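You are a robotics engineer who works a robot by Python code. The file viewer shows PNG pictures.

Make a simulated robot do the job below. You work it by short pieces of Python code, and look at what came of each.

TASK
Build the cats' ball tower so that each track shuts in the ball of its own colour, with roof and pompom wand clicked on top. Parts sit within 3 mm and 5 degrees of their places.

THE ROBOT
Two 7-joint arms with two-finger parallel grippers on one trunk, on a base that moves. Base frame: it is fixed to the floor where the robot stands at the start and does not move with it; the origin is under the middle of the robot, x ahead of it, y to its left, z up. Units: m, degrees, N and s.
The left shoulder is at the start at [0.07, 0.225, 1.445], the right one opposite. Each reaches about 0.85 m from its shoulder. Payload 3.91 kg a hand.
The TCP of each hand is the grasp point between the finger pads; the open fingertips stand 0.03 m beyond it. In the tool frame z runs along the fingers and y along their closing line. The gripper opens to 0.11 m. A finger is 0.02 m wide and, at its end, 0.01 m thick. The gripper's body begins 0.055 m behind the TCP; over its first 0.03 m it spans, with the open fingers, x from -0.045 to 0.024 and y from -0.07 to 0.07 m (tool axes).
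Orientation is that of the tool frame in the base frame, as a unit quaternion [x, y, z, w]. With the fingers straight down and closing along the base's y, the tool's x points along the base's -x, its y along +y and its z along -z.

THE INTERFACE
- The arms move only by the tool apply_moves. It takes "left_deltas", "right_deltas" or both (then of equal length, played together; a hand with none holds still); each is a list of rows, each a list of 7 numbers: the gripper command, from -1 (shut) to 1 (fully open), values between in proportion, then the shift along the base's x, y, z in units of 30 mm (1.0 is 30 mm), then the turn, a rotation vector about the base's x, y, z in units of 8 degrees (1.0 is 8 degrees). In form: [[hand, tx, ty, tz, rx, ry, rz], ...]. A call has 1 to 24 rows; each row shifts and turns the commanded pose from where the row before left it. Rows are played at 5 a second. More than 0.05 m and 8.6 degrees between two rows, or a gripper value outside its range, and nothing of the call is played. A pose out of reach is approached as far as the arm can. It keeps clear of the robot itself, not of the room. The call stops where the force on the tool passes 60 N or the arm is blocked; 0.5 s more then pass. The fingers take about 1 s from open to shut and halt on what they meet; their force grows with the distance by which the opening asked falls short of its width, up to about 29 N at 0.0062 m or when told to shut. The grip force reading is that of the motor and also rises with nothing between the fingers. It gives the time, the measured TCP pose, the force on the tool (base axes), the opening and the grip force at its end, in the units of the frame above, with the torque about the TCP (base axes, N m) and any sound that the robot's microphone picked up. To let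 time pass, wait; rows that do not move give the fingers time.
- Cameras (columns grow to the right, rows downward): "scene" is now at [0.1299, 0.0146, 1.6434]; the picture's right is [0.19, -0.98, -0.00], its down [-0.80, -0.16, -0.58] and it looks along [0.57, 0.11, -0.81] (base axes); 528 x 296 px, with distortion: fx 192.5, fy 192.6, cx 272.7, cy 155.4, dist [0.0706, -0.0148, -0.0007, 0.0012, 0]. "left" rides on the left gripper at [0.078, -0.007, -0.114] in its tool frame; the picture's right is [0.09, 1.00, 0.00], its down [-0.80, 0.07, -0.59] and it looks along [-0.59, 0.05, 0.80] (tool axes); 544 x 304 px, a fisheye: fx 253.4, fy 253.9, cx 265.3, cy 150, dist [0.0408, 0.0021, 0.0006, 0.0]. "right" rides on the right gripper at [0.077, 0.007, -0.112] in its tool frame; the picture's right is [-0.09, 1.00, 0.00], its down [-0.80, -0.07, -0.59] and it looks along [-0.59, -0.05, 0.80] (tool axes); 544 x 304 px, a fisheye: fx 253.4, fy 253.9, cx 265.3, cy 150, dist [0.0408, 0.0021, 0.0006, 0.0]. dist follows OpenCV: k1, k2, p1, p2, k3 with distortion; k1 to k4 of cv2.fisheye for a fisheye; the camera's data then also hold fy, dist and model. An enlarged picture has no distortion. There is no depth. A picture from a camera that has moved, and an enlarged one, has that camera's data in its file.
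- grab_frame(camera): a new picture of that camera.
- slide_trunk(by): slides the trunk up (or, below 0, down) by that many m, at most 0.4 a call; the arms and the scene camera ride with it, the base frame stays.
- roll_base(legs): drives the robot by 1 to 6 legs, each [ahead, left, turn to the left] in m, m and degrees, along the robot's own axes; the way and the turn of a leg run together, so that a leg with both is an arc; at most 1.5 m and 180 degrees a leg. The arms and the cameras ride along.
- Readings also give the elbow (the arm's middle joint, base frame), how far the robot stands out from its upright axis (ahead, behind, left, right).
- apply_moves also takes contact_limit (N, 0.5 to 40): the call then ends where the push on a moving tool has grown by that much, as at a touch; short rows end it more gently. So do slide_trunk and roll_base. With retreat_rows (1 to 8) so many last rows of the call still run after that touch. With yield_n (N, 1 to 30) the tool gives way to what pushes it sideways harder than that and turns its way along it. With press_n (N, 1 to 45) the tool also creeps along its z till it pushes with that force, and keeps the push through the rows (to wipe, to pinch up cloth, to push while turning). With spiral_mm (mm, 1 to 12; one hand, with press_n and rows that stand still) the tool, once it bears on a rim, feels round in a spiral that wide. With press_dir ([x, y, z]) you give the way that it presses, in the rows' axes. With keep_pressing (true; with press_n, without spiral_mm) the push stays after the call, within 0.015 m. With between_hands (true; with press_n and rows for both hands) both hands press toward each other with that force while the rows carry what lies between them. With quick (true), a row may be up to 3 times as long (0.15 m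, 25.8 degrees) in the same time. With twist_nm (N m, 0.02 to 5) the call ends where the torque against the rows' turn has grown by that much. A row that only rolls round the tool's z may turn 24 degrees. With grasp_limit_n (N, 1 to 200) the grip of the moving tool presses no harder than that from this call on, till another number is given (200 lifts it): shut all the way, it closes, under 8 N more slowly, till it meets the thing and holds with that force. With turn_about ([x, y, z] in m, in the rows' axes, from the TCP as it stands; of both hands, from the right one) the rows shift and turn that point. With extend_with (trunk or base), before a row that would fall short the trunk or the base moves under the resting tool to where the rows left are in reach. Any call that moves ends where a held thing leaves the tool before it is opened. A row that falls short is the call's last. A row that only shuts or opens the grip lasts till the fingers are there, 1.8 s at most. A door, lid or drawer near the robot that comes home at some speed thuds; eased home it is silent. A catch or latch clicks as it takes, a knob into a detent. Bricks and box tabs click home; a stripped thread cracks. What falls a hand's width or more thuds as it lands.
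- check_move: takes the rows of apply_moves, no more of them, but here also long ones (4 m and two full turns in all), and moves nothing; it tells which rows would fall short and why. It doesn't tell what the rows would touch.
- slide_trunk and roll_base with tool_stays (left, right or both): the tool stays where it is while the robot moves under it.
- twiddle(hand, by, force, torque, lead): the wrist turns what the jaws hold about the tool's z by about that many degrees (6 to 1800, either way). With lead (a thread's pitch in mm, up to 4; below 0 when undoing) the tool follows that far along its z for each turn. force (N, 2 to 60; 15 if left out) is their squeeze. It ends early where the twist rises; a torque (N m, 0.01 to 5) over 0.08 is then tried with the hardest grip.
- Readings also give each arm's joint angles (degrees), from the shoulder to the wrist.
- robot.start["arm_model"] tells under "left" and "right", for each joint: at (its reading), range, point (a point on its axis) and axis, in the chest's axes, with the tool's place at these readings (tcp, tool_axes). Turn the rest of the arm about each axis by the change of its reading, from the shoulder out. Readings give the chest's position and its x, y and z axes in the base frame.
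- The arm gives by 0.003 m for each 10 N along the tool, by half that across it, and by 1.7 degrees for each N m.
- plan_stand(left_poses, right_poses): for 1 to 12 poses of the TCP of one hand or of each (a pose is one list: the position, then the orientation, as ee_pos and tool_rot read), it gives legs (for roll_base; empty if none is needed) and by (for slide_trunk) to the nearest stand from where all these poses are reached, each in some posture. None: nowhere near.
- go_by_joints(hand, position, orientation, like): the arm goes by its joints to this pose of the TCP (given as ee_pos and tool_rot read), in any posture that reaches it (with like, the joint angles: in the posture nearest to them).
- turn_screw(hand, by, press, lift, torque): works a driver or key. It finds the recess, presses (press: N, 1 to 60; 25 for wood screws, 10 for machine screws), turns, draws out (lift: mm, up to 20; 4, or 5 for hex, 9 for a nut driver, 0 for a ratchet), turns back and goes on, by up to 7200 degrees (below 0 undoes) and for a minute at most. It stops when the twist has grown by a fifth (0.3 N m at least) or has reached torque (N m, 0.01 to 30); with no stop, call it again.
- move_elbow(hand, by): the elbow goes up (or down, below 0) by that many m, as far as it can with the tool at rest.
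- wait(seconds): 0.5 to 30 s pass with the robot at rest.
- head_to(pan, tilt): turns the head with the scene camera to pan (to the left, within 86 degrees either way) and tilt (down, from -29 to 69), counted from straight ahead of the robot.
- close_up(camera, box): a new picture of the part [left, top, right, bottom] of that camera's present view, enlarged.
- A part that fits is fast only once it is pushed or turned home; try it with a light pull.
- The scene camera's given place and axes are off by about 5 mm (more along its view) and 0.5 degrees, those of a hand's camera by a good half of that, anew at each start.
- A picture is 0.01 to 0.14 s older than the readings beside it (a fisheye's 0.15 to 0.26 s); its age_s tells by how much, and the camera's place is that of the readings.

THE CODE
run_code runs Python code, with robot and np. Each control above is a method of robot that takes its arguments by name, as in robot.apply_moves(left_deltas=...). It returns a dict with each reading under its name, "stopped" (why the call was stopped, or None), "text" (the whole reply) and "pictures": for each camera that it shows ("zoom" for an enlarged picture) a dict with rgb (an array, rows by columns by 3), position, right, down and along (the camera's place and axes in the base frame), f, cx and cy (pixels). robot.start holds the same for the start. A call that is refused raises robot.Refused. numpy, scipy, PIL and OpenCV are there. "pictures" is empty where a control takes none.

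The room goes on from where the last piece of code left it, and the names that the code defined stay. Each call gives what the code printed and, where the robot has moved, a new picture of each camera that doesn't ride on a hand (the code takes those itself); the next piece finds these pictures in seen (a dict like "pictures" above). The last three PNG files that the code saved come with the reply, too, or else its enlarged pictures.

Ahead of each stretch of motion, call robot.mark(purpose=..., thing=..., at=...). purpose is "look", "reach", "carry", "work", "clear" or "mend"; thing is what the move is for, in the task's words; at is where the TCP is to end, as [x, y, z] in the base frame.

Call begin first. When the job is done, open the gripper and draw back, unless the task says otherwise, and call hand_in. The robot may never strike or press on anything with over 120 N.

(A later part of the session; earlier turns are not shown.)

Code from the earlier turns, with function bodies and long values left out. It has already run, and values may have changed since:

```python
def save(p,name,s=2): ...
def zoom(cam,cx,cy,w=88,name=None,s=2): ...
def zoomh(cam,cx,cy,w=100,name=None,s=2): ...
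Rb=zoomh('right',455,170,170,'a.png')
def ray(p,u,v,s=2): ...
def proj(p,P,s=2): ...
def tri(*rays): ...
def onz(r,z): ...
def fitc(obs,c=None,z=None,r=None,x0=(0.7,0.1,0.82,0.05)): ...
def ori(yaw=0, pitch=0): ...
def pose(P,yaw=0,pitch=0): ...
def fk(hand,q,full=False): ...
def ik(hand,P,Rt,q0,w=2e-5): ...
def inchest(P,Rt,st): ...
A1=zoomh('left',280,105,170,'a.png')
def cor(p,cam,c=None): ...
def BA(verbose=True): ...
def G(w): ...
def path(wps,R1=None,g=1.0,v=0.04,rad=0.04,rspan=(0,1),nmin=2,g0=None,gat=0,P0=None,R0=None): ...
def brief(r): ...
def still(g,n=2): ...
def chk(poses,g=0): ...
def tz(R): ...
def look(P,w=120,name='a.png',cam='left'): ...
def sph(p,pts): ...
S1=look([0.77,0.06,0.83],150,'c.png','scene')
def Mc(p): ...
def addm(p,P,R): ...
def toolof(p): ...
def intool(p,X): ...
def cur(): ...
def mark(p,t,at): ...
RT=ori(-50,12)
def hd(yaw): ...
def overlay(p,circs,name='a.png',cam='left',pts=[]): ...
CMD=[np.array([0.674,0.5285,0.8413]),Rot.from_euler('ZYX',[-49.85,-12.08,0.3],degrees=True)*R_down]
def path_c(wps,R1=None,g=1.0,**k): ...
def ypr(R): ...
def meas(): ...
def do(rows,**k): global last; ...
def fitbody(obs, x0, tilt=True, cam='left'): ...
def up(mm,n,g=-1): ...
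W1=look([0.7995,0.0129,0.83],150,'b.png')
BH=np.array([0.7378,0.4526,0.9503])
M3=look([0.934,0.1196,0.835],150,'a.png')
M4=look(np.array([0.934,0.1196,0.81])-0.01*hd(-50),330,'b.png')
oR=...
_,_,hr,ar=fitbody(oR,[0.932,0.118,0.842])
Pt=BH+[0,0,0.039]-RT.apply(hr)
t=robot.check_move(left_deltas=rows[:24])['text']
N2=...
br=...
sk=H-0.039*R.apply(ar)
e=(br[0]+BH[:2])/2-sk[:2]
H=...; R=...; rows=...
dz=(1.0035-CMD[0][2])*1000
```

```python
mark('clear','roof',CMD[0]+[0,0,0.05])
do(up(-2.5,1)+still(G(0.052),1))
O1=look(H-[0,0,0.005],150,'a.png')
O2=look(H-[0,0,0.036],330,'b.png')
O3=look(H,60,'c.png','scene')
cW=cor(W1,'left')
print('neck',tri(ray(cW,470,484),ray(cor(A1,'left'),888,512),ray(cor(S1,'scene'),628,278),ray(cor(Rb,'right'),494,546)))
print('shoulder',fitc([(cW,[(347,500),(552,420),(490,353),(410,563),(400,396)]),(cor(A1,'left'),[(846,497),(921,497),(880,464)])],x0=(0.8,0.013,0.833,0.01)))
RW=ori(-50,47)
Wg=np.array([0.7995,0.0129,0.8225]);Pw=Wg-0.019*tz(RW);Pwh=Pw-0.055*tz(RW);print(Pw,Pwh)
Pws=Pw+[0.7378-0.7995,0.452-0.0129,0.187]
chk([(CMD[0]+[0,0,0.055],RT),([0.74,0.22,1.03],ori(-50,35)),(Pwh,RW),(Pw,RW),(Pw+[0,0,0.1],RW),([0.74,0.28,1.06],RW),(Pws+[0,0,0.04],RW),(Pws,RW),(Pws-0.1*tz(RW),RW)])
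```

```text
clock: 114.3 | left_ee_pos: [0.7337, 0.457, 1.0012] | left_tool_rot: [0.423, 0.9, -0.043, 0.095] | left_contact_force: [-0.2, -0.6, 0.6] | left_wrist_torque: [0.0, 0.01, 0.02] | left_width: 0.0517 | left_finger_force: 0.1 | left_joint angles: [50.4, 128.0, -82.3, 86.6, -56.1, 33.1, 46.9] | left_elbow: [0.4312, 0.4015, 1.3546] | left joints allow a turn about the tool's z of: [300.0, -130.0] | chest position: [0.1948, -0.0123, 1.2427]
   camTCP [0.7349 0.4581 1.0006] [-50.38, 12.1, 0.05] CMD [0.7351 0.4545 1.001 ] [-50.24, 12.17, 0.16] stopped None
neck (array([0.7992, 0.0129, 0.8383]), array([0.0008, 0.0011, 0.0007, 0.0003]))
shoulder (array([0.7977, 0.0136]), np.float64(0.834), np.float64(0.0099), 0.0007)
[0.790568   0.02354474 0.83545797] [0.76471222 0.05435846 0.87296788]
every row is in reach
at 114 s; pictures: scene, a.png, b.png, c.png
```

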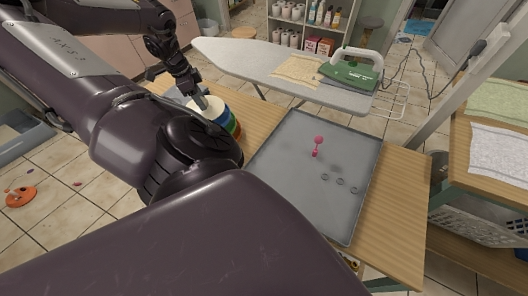

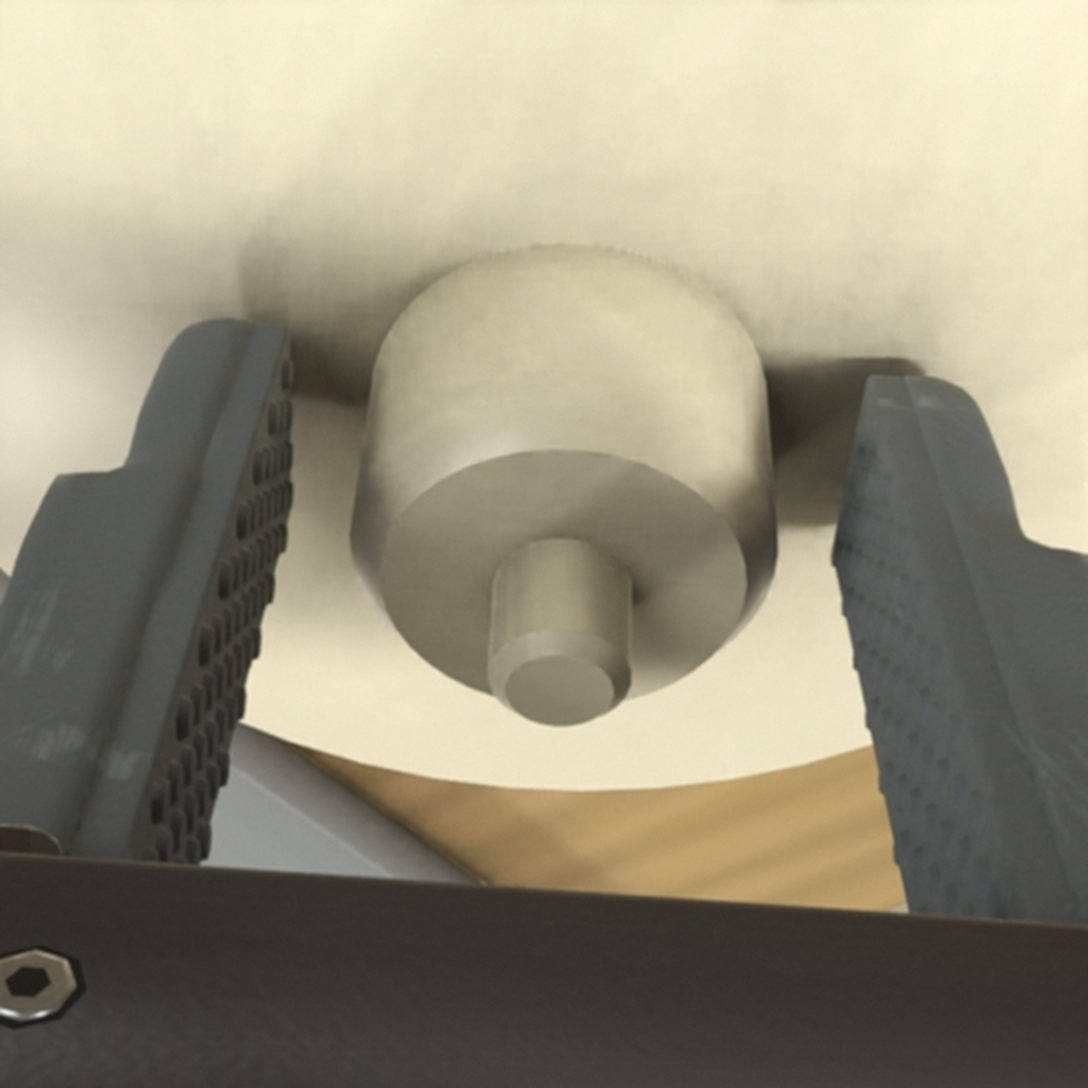

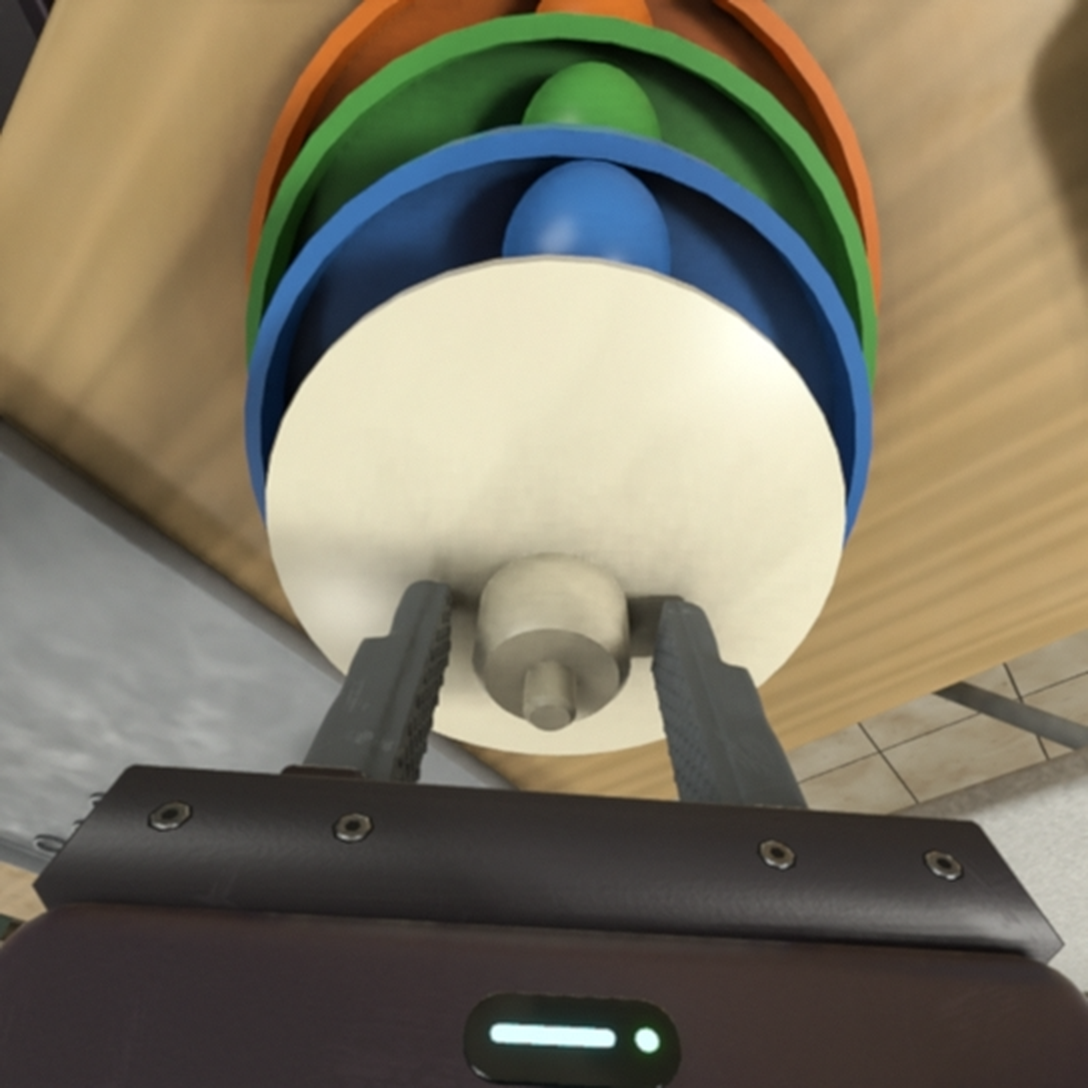

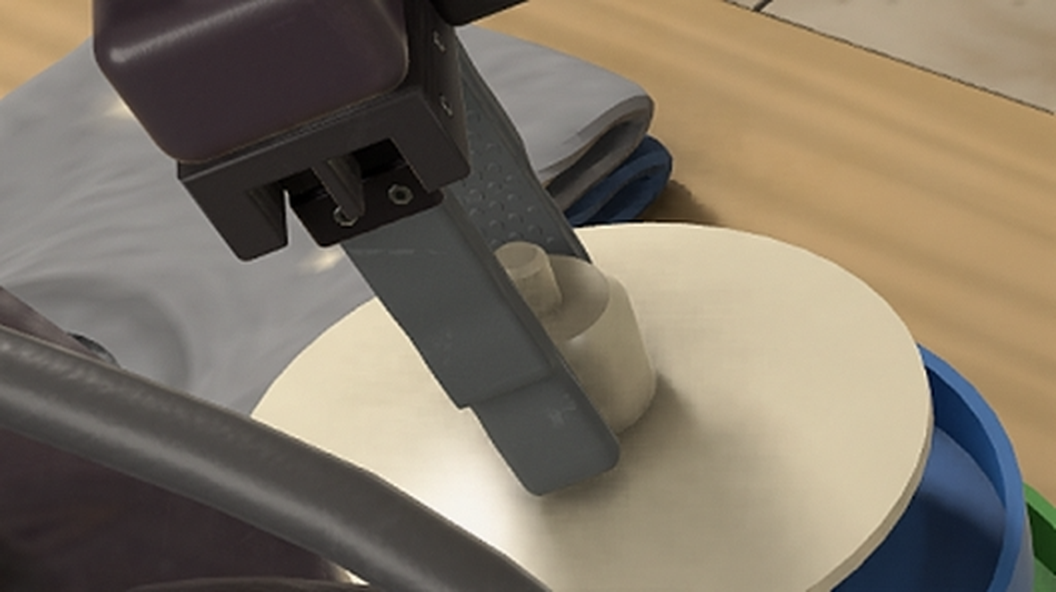

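```python
oR2=[(O2,-0.036,0.075,[(265,503),(847,503),(555,259),(360,319),(745,319)]),(O1,-0.036,0.075,[(590,791),(350,760),(830,757)]),(O1,0,0.0159,[(379,584),(747,586),(562,450),(450,476),(680,480),(440,675)]),(O1,0.012,0.0046,[(504,691),(614,691),(559,656),(559,726)])]
RH=fitbody(oR2,[0.738,0.453,0.99],False)[0]
print('peg tri',tri(ray(cor(O1,'left'),559,691),ray(cor(O3,'scene'),518,254)))
RW=ori(-50,48)
Wg=np.array([0.7988,0.0131,0.8225]);Pw=Wg-0.019*tz(RW);Pwh=Pw-0.055*tz(RW)
mark('reach','pompom wand',Pw)
rows=path_c([CMD[0]+[0,0,0.06],[0.73,0.22,1.04],Pwh-0.04*tz(RW),Pwh],RW,G(0.05),v=0.04,rad=0.03,rspan=(0.15,0.8))+still(G(0.05),1)
t=robot.check_move(left_deltas=rows)['text'];print(len(rows),t)
if 'every row' in t:
    do(rows)
    Q1=look([0.7988,0.0131,0.83],160,'a.png')
    Q2=look([0.76,0.06,0.86],110,'c.png','scene')
```

```text
h -0.036 r 0.0749 [-0.1 -0.2 -0.2  0.1  0.1]
    h -0.036 r 0.075 [ 0.1  0.2 -0.2]
    h 0 r 0.016 [ 0.   0.1 -0.  -0.1  0.2  0.3]
    h 0.012 r 0.0045 [-0.1  0.  -0.  -0.4]
  pos [0.7389 0.4528 0.9897] tilt [0. 0.] in tool [-0.0042 -0.0003  0.0121] [-0.21   0.001 -0.978]
peg tri (array([0.7398, 0.4517, 0.9999]), array([0.0003, 0.0003]))
17 every row is in reach
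clock: 118.0 | left_ee_pos: [0.7627, 0.0571, 0.8731] | left_tool_rot: [0.385, 0.828, -0.174, 0.368] | left_contact_force: [0.3, -0.2, 0.5] | left_wrist_torque: [0.02, 0.02, 0.0] | left_width: 0.0517 | left_finger_force: 0.1 | left_joint angles: [80.8, 102.2, -126.7, 117.9, 1.4, -7.9, 73.5] | left_elbow: [0.5188, 0.3915, 1.2419] | left joints allow a turn about the tool's z of: [250.0, -100.0] | chest position: [0.1948, -0.0141, 1.2433]
   camTCP [0.762  0.0577 0.8724] [-49.89, 48.12, -0.29] CMD [0.7635 0.0552 0.872 ] [-50.0, 48.0, 0.0] stopped None
at 118 s; pictures: scene, a.png, c.png
```

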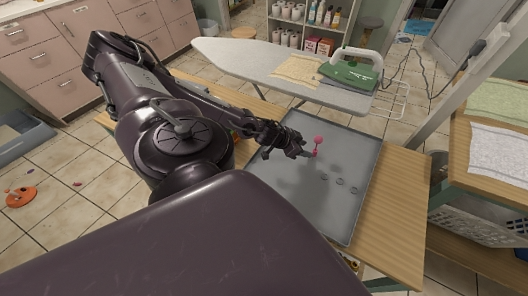

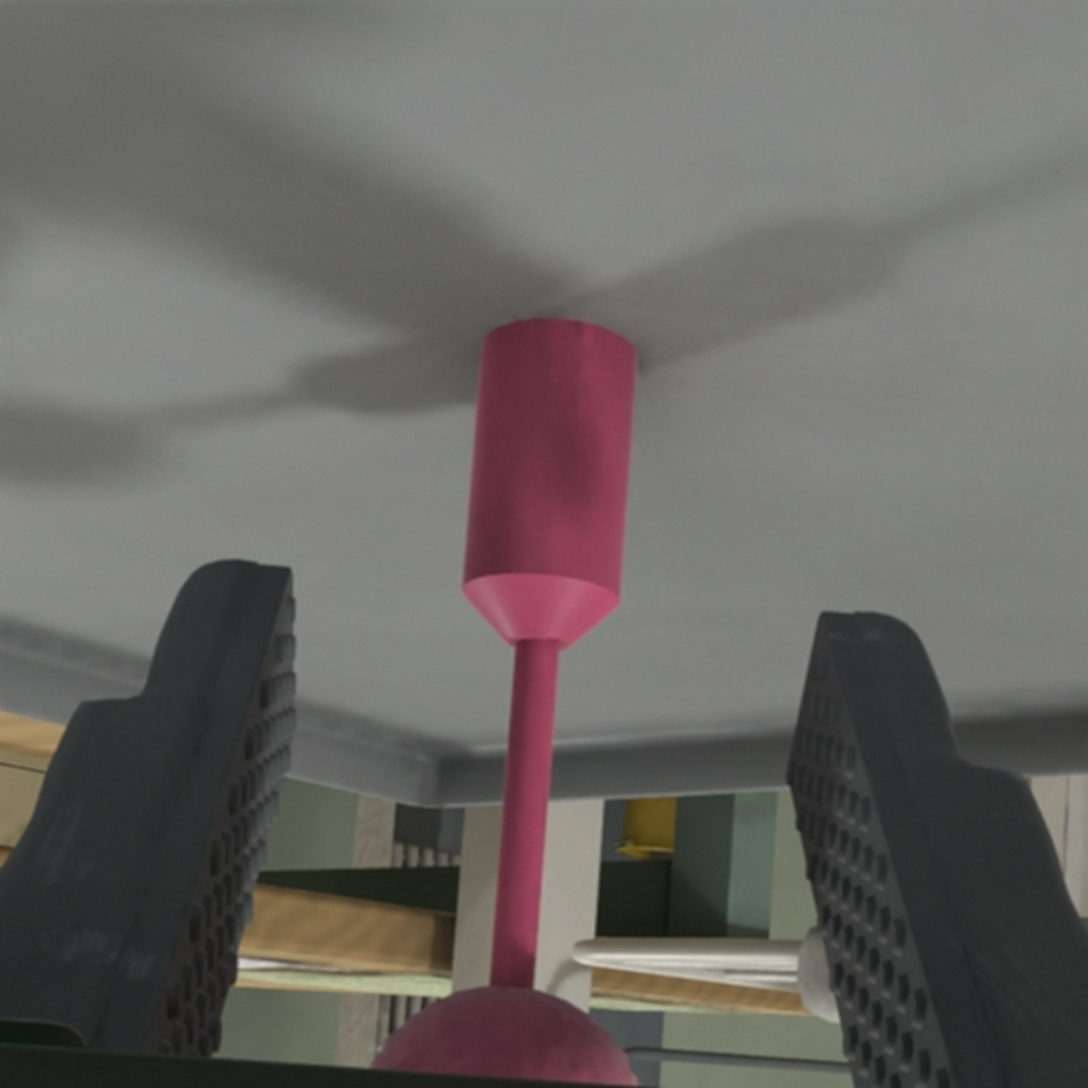

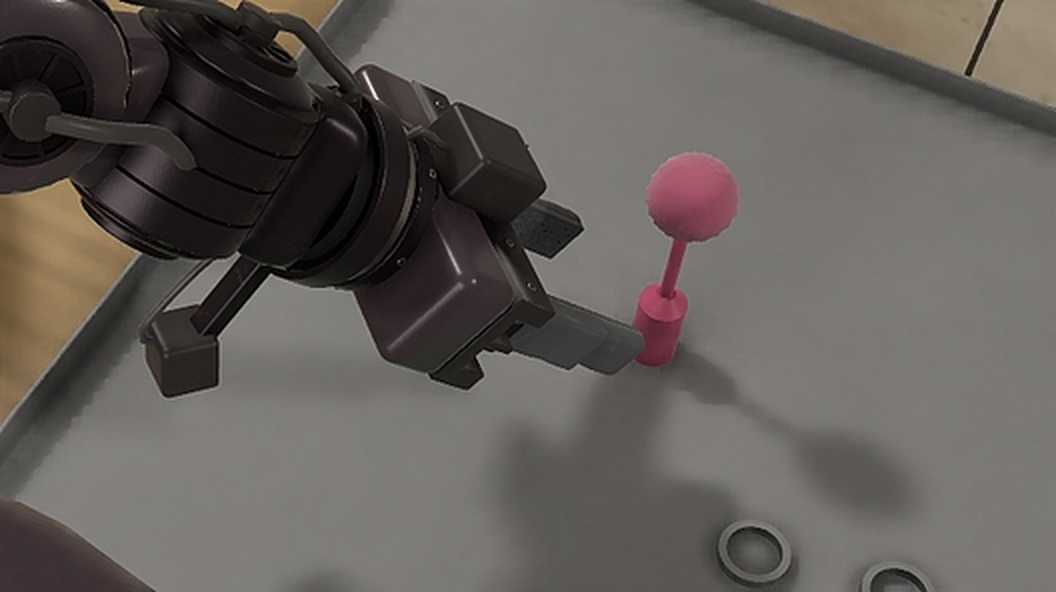

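```python
cQ=cor(Q1,'left')
def cyl(p,a,b,r):
    o,d1=ray(p,*a);_,d2=ray(p,*b);m=d1+d2;m/=np.linalg.norm(m);return o+m*r/np.sin(np.arccos(d1@d2)/2)
print('shoulder by size',cyl(cQ,(463,589),(620,600),0.01).round(4),'bottom',cyl(cQ,(483,340),(638,352),0.01).round(4))
nk=tri(ray(cQ,536,645),ray(cW,470,484),ray(cor(Q2,'scene'),667,295));print('neck',nk)
print('pom',onz(ray(cor(Q2,'scene'),693,197),0.8985))
P,R=cur()
print('neck in tool',intool(Q1,nk[0]))
pts=[P+R.apply(v) for v in [(-0.045,-0.02,-0.055),(-0.045,0.02,-0.055),(-0.045,-0.02,-0.085),(0,-0.036,0.03),(0,0.026,0.03),(0.078,-0.007,-0.114)]]
overlay(Q2,[],'c.png','scene',pts)
print('pom in tool at grasp',RW.inv().apply(np.array([0.7988,0.0131,0.8985])-Pw))
```

```text
shoulder by size [0.7999 0.0116 0.8335] bottom [0.7995 0.0122 0.8009]
neck (array([0.7977, 0.0131, 0.8402]), array([0.0007, 0.0006, 0.0009]))
pom [0.7994 0.0129 0.8985]
neck in tool [-0.01412277 -0.00106995  0.06406339]
pom in tool at grasp [-5.64790067e-02 -3.61868198e-18 -3.18539261e-02]
at 118 s; pictures: c.png
```

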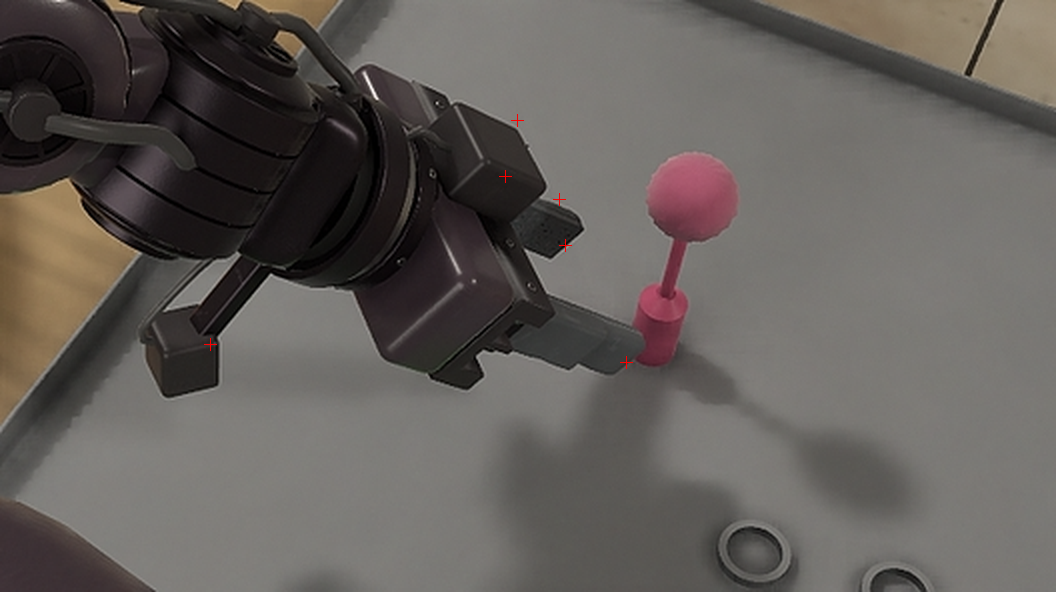

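```python
Wg=np.array([0.7986,0.0128,0.8225]);Pw=Wg-0.019*tz(RW)
off=0.5*(CMD[0]-meas()[0])
mark('reach','pompom wand',Pw)
do(path_c([Pw+off],RW,G(0.034),v=0.014)+still(G(0.034),1))
Q3=look([0.7988,0.0131,0.822],160,'a.png')
Q4=look([0.78,0.04,0.85],80,'c.png','scene')
```

```text
clock: 119.8 | left_ee_pos: [0.7879, 0.0218, 0.8354] | left_tool_rot: [0.384, 0.828, -0.175, 0.369] | left_contact_force: [0.6, 0.6, 0.8] | left_wrist_torque: [-0.02, 0.02, -0.01] | left_width: 0.0336 | left_finger_force: 0.0 | left_joint angles: [78.5, 87.9, -129.7, 108.7, 8.9, -10.3, 79.6] | left_elbow: [0.5822, 0.3487, 1.2265] | left joints allow a turn about the tool's z of: [250.0, -90.0] | chest position: [0.1952, -0.0144, 1.2433]
   camTCP [0.7882 0.023  0.8343] [-49.62, 48.12, -0.55] CMD [0.7901 0.0225 0.8348] [-50.0, 48.0, 0.0] stopped None
at 120 s; pictures: scene, a.png, c.png
```

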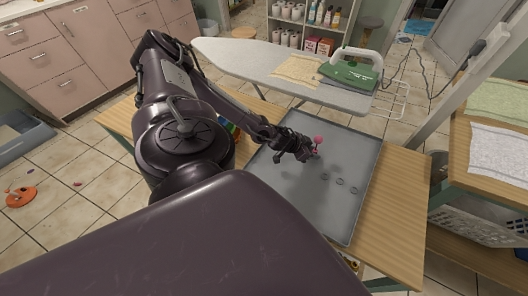

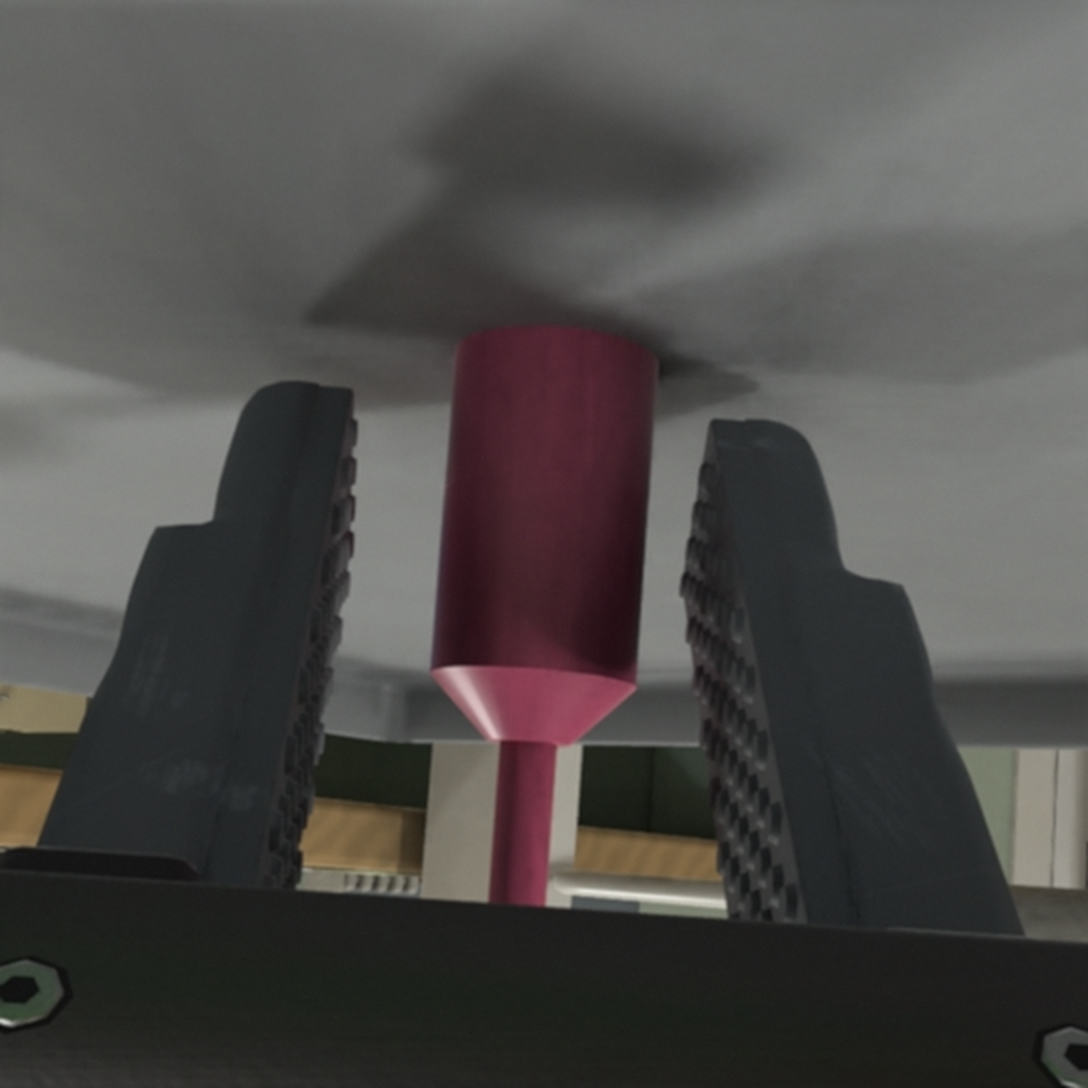

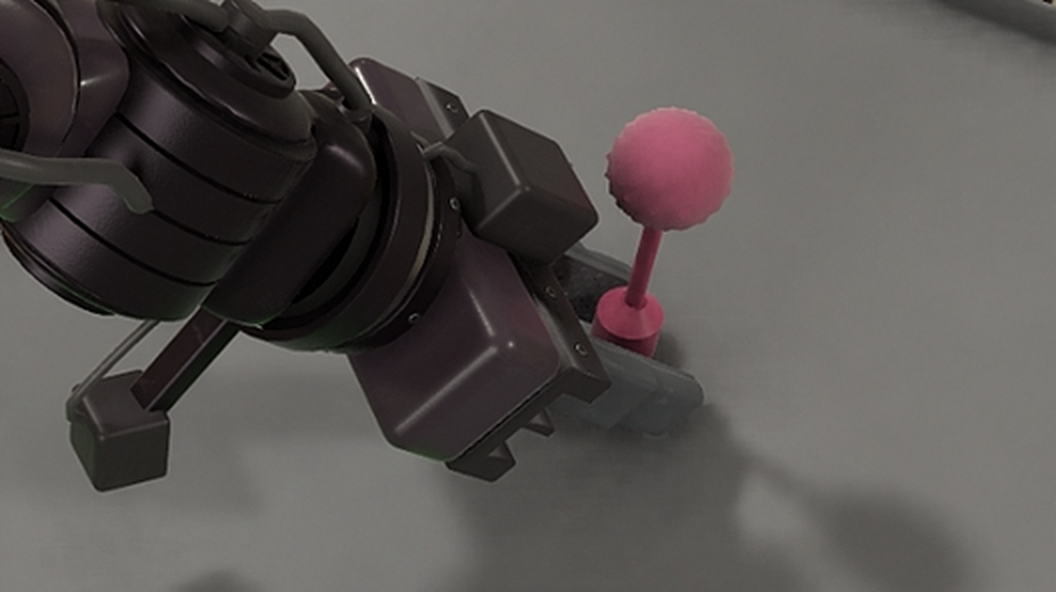

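```python
sh=cyl(cor(Q3,'left'),(431,669),(637,684),0.01);it=intool(Q3,sh);print(it)
d=RW.apply([0,np.clip(it[1],-0.002,0.002),0])/0.03
do([[G(0.03),*map(float,d),0,0,0]]+still(-1,1),grasp_limit_n=200)
Q5=look([0.7988,0.0131,0.822],160,'a.png')
Q6=look([0.78,0.04,0.85],80,'c.png','scene')
```

```text
[-0.01129251  0.0021145   0.01383269]
clock: 120.6 | left_ee_pos: [0.7902, 0.0238, 0.8346] | left_tool_rot: [0.384, 0.828, -0.174, 0.368] | left_contact_force: [0.3, -0.6, -0.2] | left_wrist_torque: [0.05, 0.01, -0.01] | left_width: 0.0184 | left_finger_force: 29.3 | left_joint angles: [78.5, 88.1, -129.5, 108.4, 8.6, -9.9, 79.7] | left_elbow: [0.5822, 0.3487, 1.2265] | left joints allow a turn about the tool's z of: [250.0, -90.0] | chest position: [0.1951, -0.0145, 1.2433]
   camTCP [0.7896 0.0257 0.8352] [-49.63, 48.07, -0.63] CMD [0.7916 0.0238 0.8348] [-50.0, 48.0, 0.0] stopped None
at 121 s; pictures: scene, a.png, c.png
```

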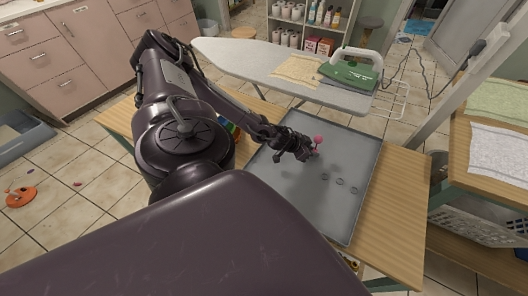

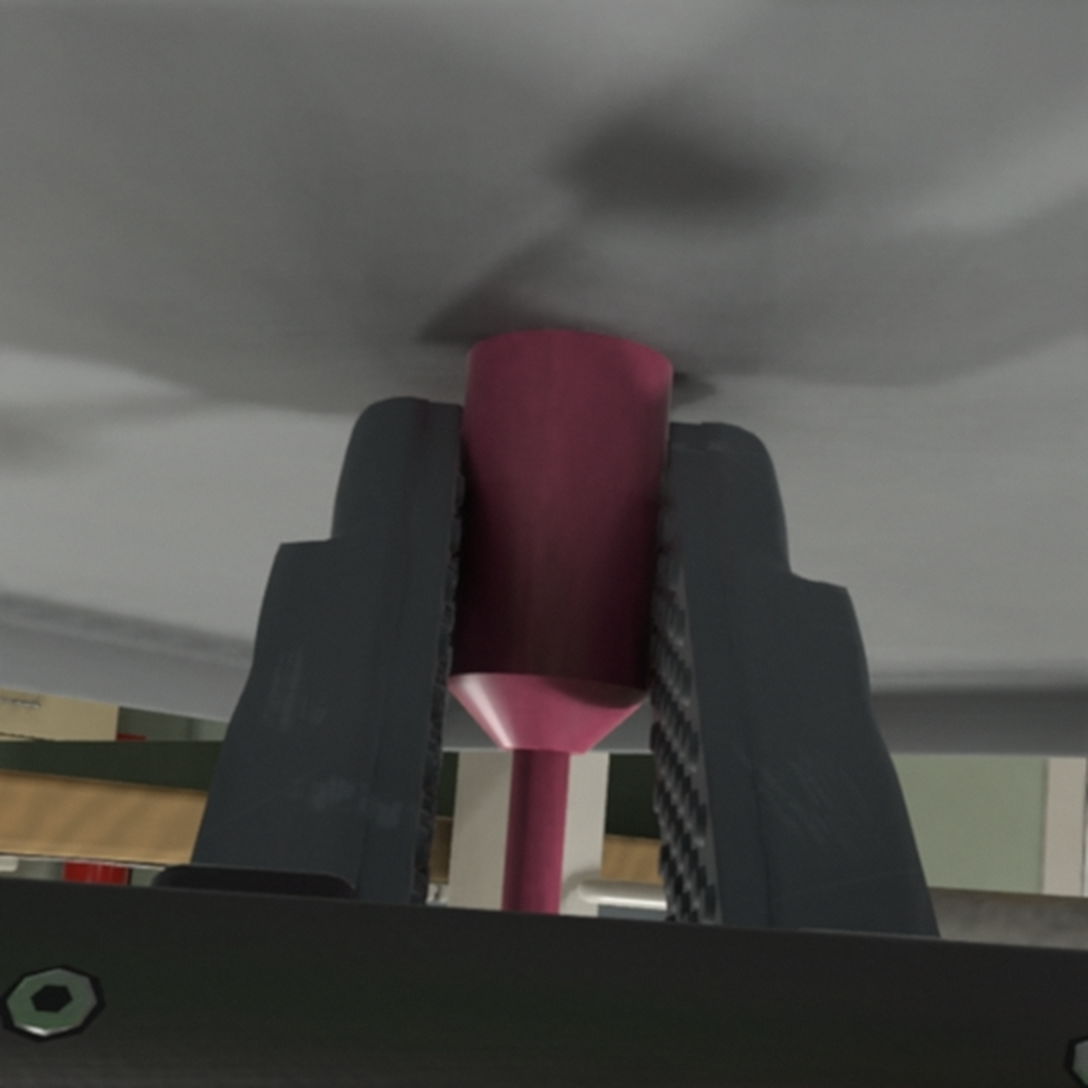

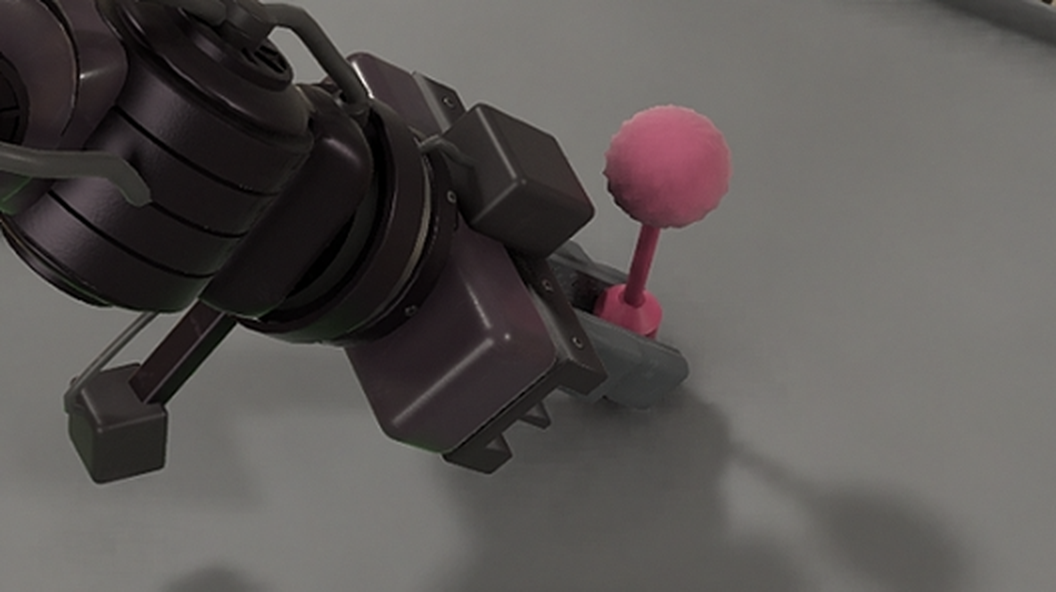

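```python
P,R=meas();hw=R.inv().apply(np.array([0.7989,0.0132,0.8025])-P);print(hw);hw[1]=0.0002
RH=np.array([0.7386,0.4523,0.9898])
Pt=RH-RW.apply(hw);print('seat',Pt)
mark('carry','pompom wand',Pt)
rows=path_c([CMD[0]+[0,0,0.11],[0.76,0.24,1.07],Pt+[0,0,0.048],Pt+[0,0,0.022]],RW,-1,v=0.04,rad=0.05)+still(-1,2)
t=robot.check_move(left_deltas=rows[:24])['text'];print(len(rows),t)
if 'every row' in t:
    do(rows)
    U1=look(RH+[0,0,0.022],160,'a.png')
    U2=look(RH+[0,0,0.05],90,'c.png','scene')
    U3=look(RH+[0,0,-0.03],330,'b.png')
```

```text
[ 0.01434037 -0.00025005  0.0325255 ]
seat [0.72907779 0.46333698 1.02222078]
19 every row is in reach
clock: 124.6 | left_ee_pos: [0.73, 0.4629, 1.0447] | left_tool_rot: [0.384, 0.828, -0.174, 0.368] | left_contact_force: [0.6, 0.4, 0.1] | left_mean force: [0.02, 0.12, -0.25] | left_wrist_torque: [0.0, 0.01, -0.01] | left_width: 0.0183 | left_finger_force: 28.7 | left_joint angles: [69.8, 136.9, -96.8, 80.7, -38.0, 59.2, 45.5] | left_elbow: [0.3589, 0.4179, 1.3132] | left joints allow a turn about the tool's z of: [290.0, -150.0] | chest position: [0.1932, -0.0136, 1.2438]
   camTCP [0.7294 0.4656 1.0443] [-49.72, 48.04, -0.52] CMD [0.7291 0.4633 1.0442] [-50.0, 48.0, 0.0] stopped None
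at 125 s; pictures: scene, a.png, c.png, b.png
```

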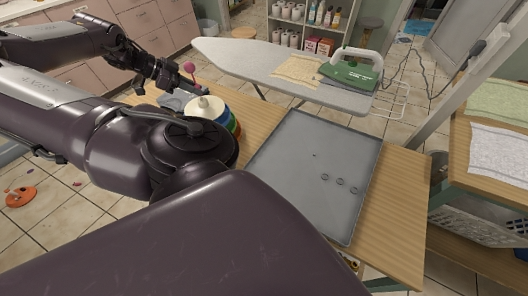

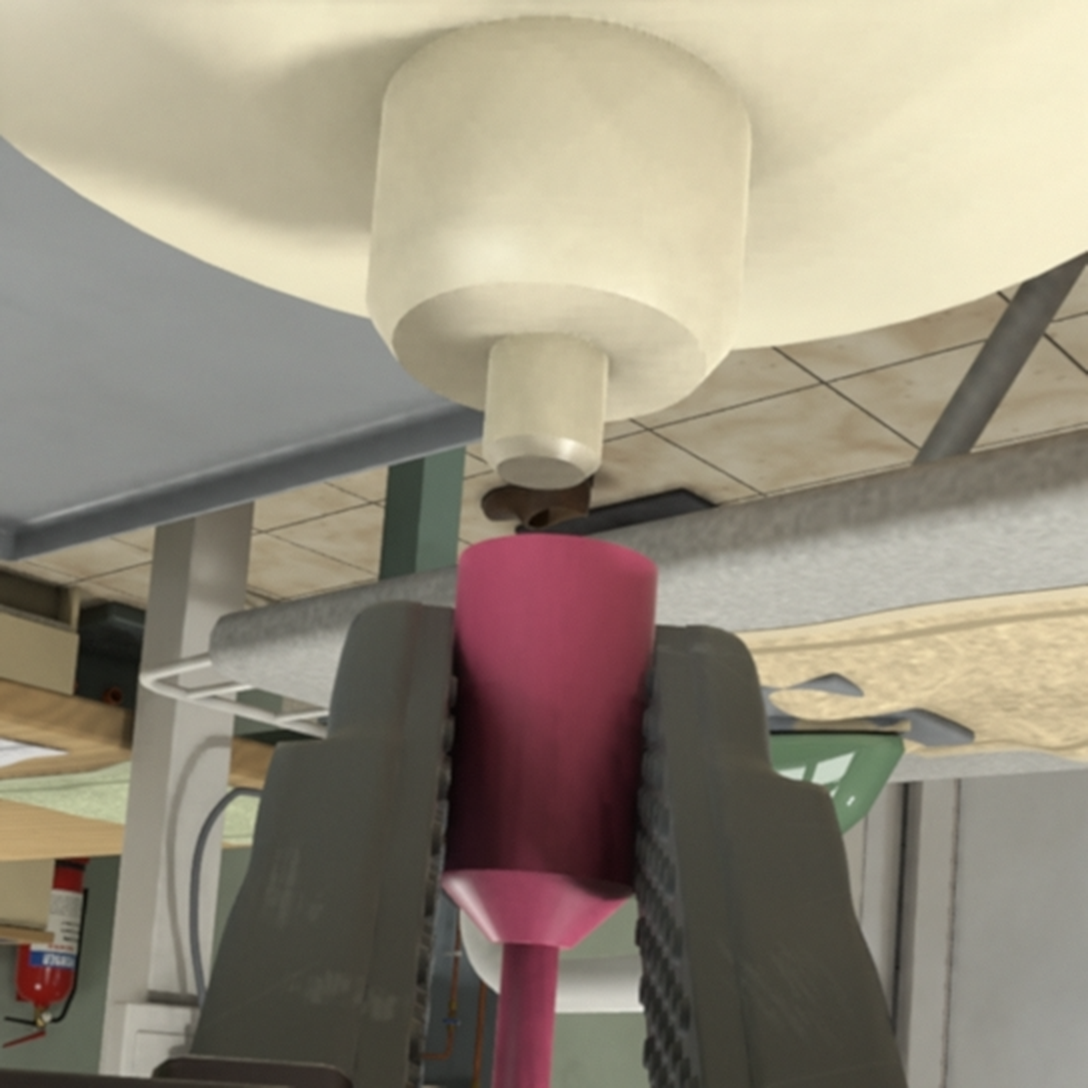

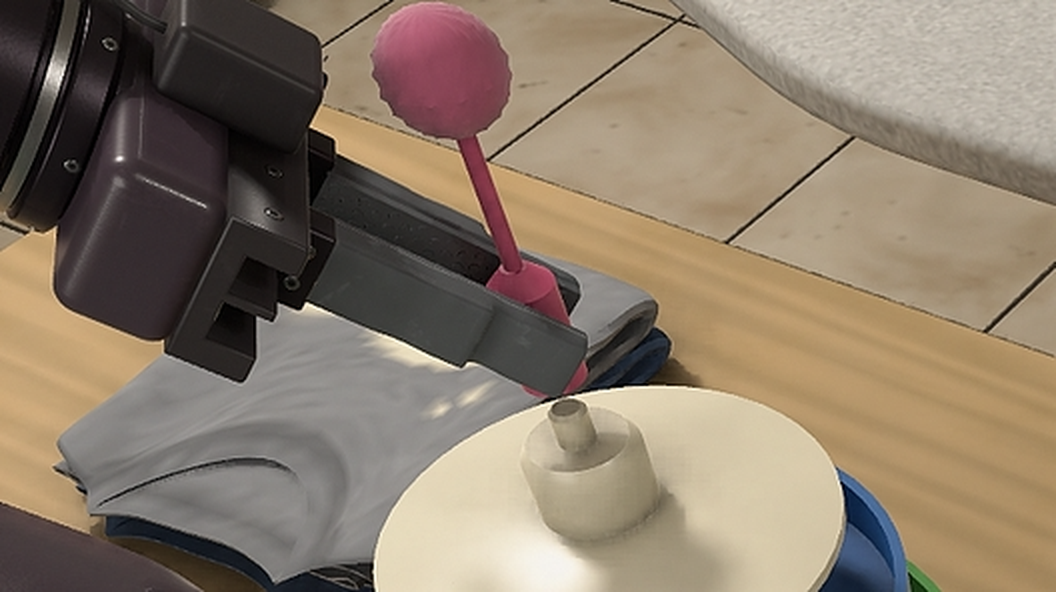

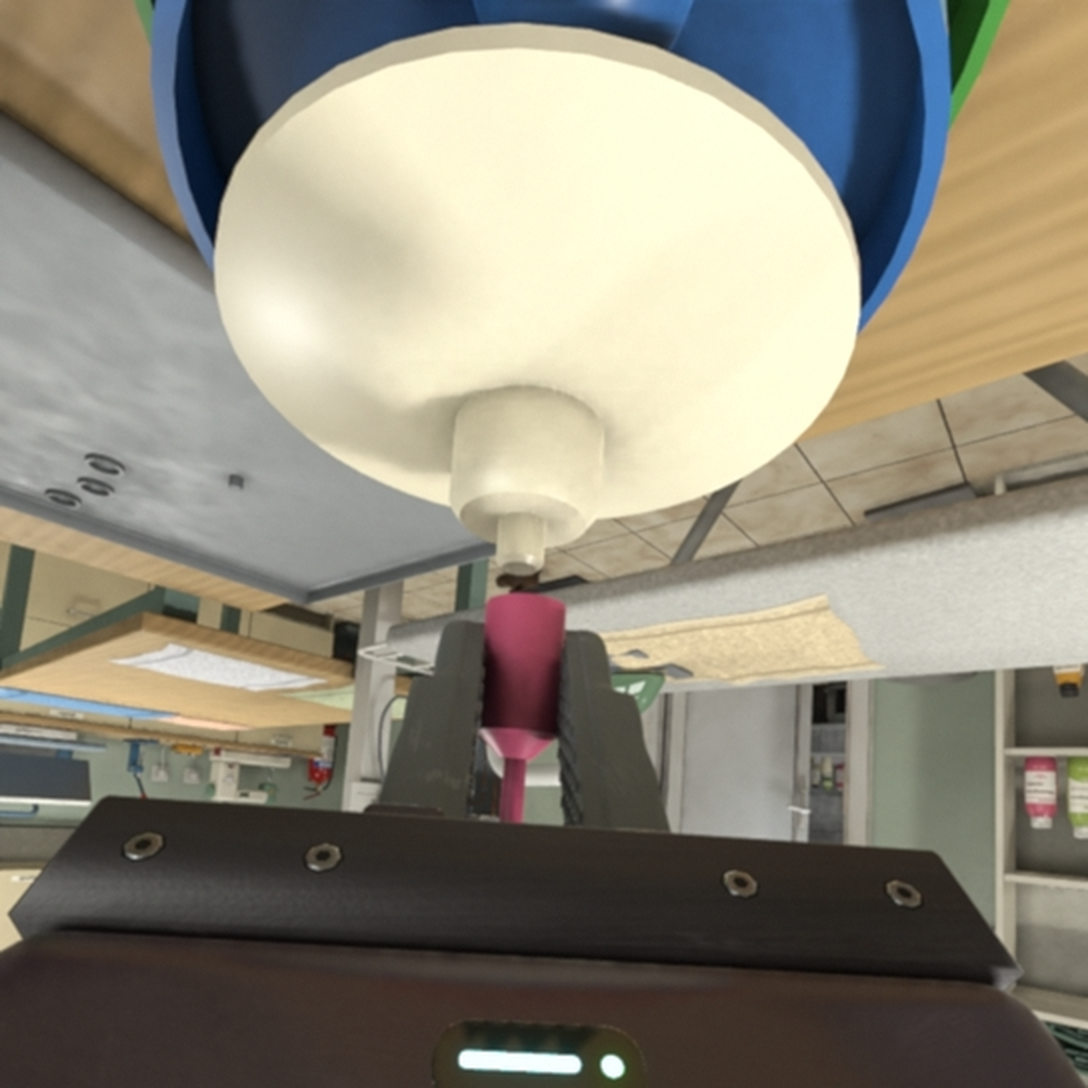

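```python
U4=look(RH+[0,0,0.022],44,'c.png','scene')
cU1,cU2=cor(U1,'left'),cor(U2,'scene')
pg=tri(ray(cU1,541,472),ray(cU2,566,407));nk=tri(ray(cU1,530,944),ray(cU2,511,269))
print(pg,nk)
# wand axis: meet of the two viewing planes
n1=np.cross(ray(cU1,558,562)[1],ray(cU1,522,1080)[1]);n2=np.cross(ray(cU2,511,269)[1],ray(cU2,441,70)[1])
ax=np.cross(n1,n2);ax/=ax[2];print('tilt',np.degrees(ax[:2]))
ft=nk[0]-0.037*ax;e=pg[0]-ft;print('foot',ft.round(4),'err',e.round(4),'along',e@hd(-50),'across',e@hd(40))
```

```text
(array([0.738 , 0.4509, 1.0015]), array([0.0005, 0.0005])) (array([0.7388, 0.4535, 1.0491]), array([0.001, 0.001]))
tilt [ 0.80691504 -0.34896242]
foot [0.7383 0.4537 1.0121] err [-0.0003 -0.0028 -0.0106] along 0.001985059351224912 across -0.0020297628550034036
at 125 s; pictures: c.png
```

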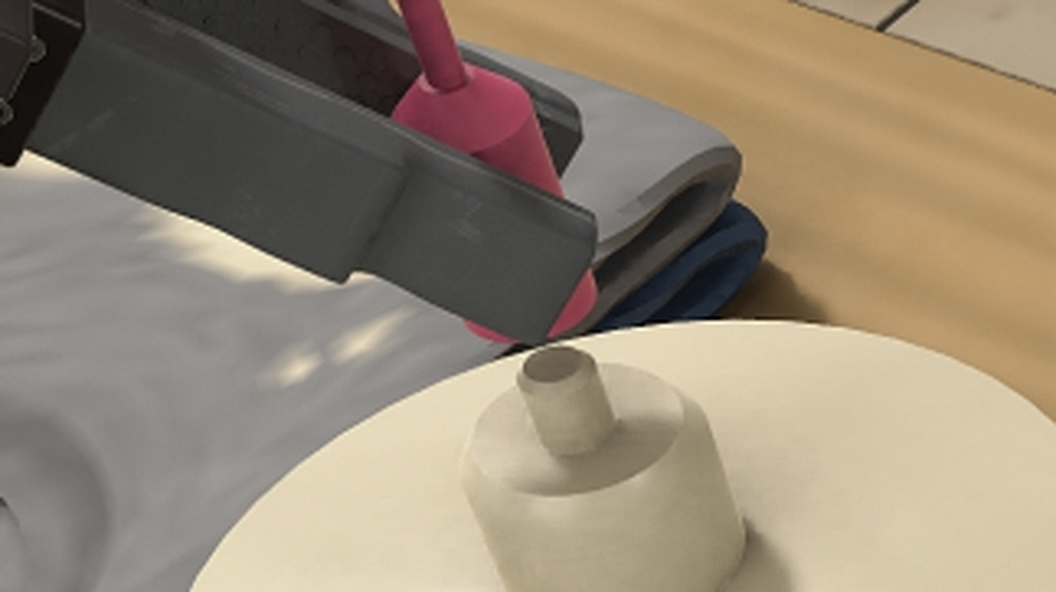

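```python
cU4=cor(U4,'scene')
pg2=tri(ray(cU1,541,472),ray(cU4,553,365))[0];ft2=tri(ray(cU1,558,562),ray(cU4,530,303))[0];e2=pg2-ft2;print(e2,e2@hd(-50),e2@hd(40))
ee=(e+e2)/2;ee[2]=-0.006
mark('carry','pompom wand',Pt)
do(path_c([CMD[0]+ee*[0.9,0.9,1]],None,-1,v=0.003)+still(-1,1))
V1=look(RH+[0,0,0.018],110,'a.png')
V2=look(RH+[0,0,0.022],44,'c.png','scene')
```

```text
[-0.0016 -0.0019 -0.0094] 0.0004270242664275756 -0.0024469675673948325
clock: 125.9 | left_ee_pos: [0.728, 0.4612, 1.0385] | left_tool_rot: [0.385, 0.828, -0.175, 0.368] | left_contact_force: [0.1, 0.5, -0.3] | left_wrist_torque: [-0.03, 0.04, 0.02] | left_width: 0.0183 | left_finger_force: 28.6 | left_joint angles: [70.7, 137.0, -97.8, 81.3, -37.7, 58.4, 45.3] | left_elbow: [0.3548, 0.4164, 1.3098] | left joints allow a turn about the tool's z of: [290.0, -150.0] | chest position: [0.1933, -0.0134, 1.2438]
   camTCP [0.7292 0.4616 1.0389] [-49.66, 48.17, -0.54] CMD [0.7282 0.4612 1.0382] [-50.0, 48.0, 0.0] stopped None
at 126 s; pictures: scene, a.png, c.png
```

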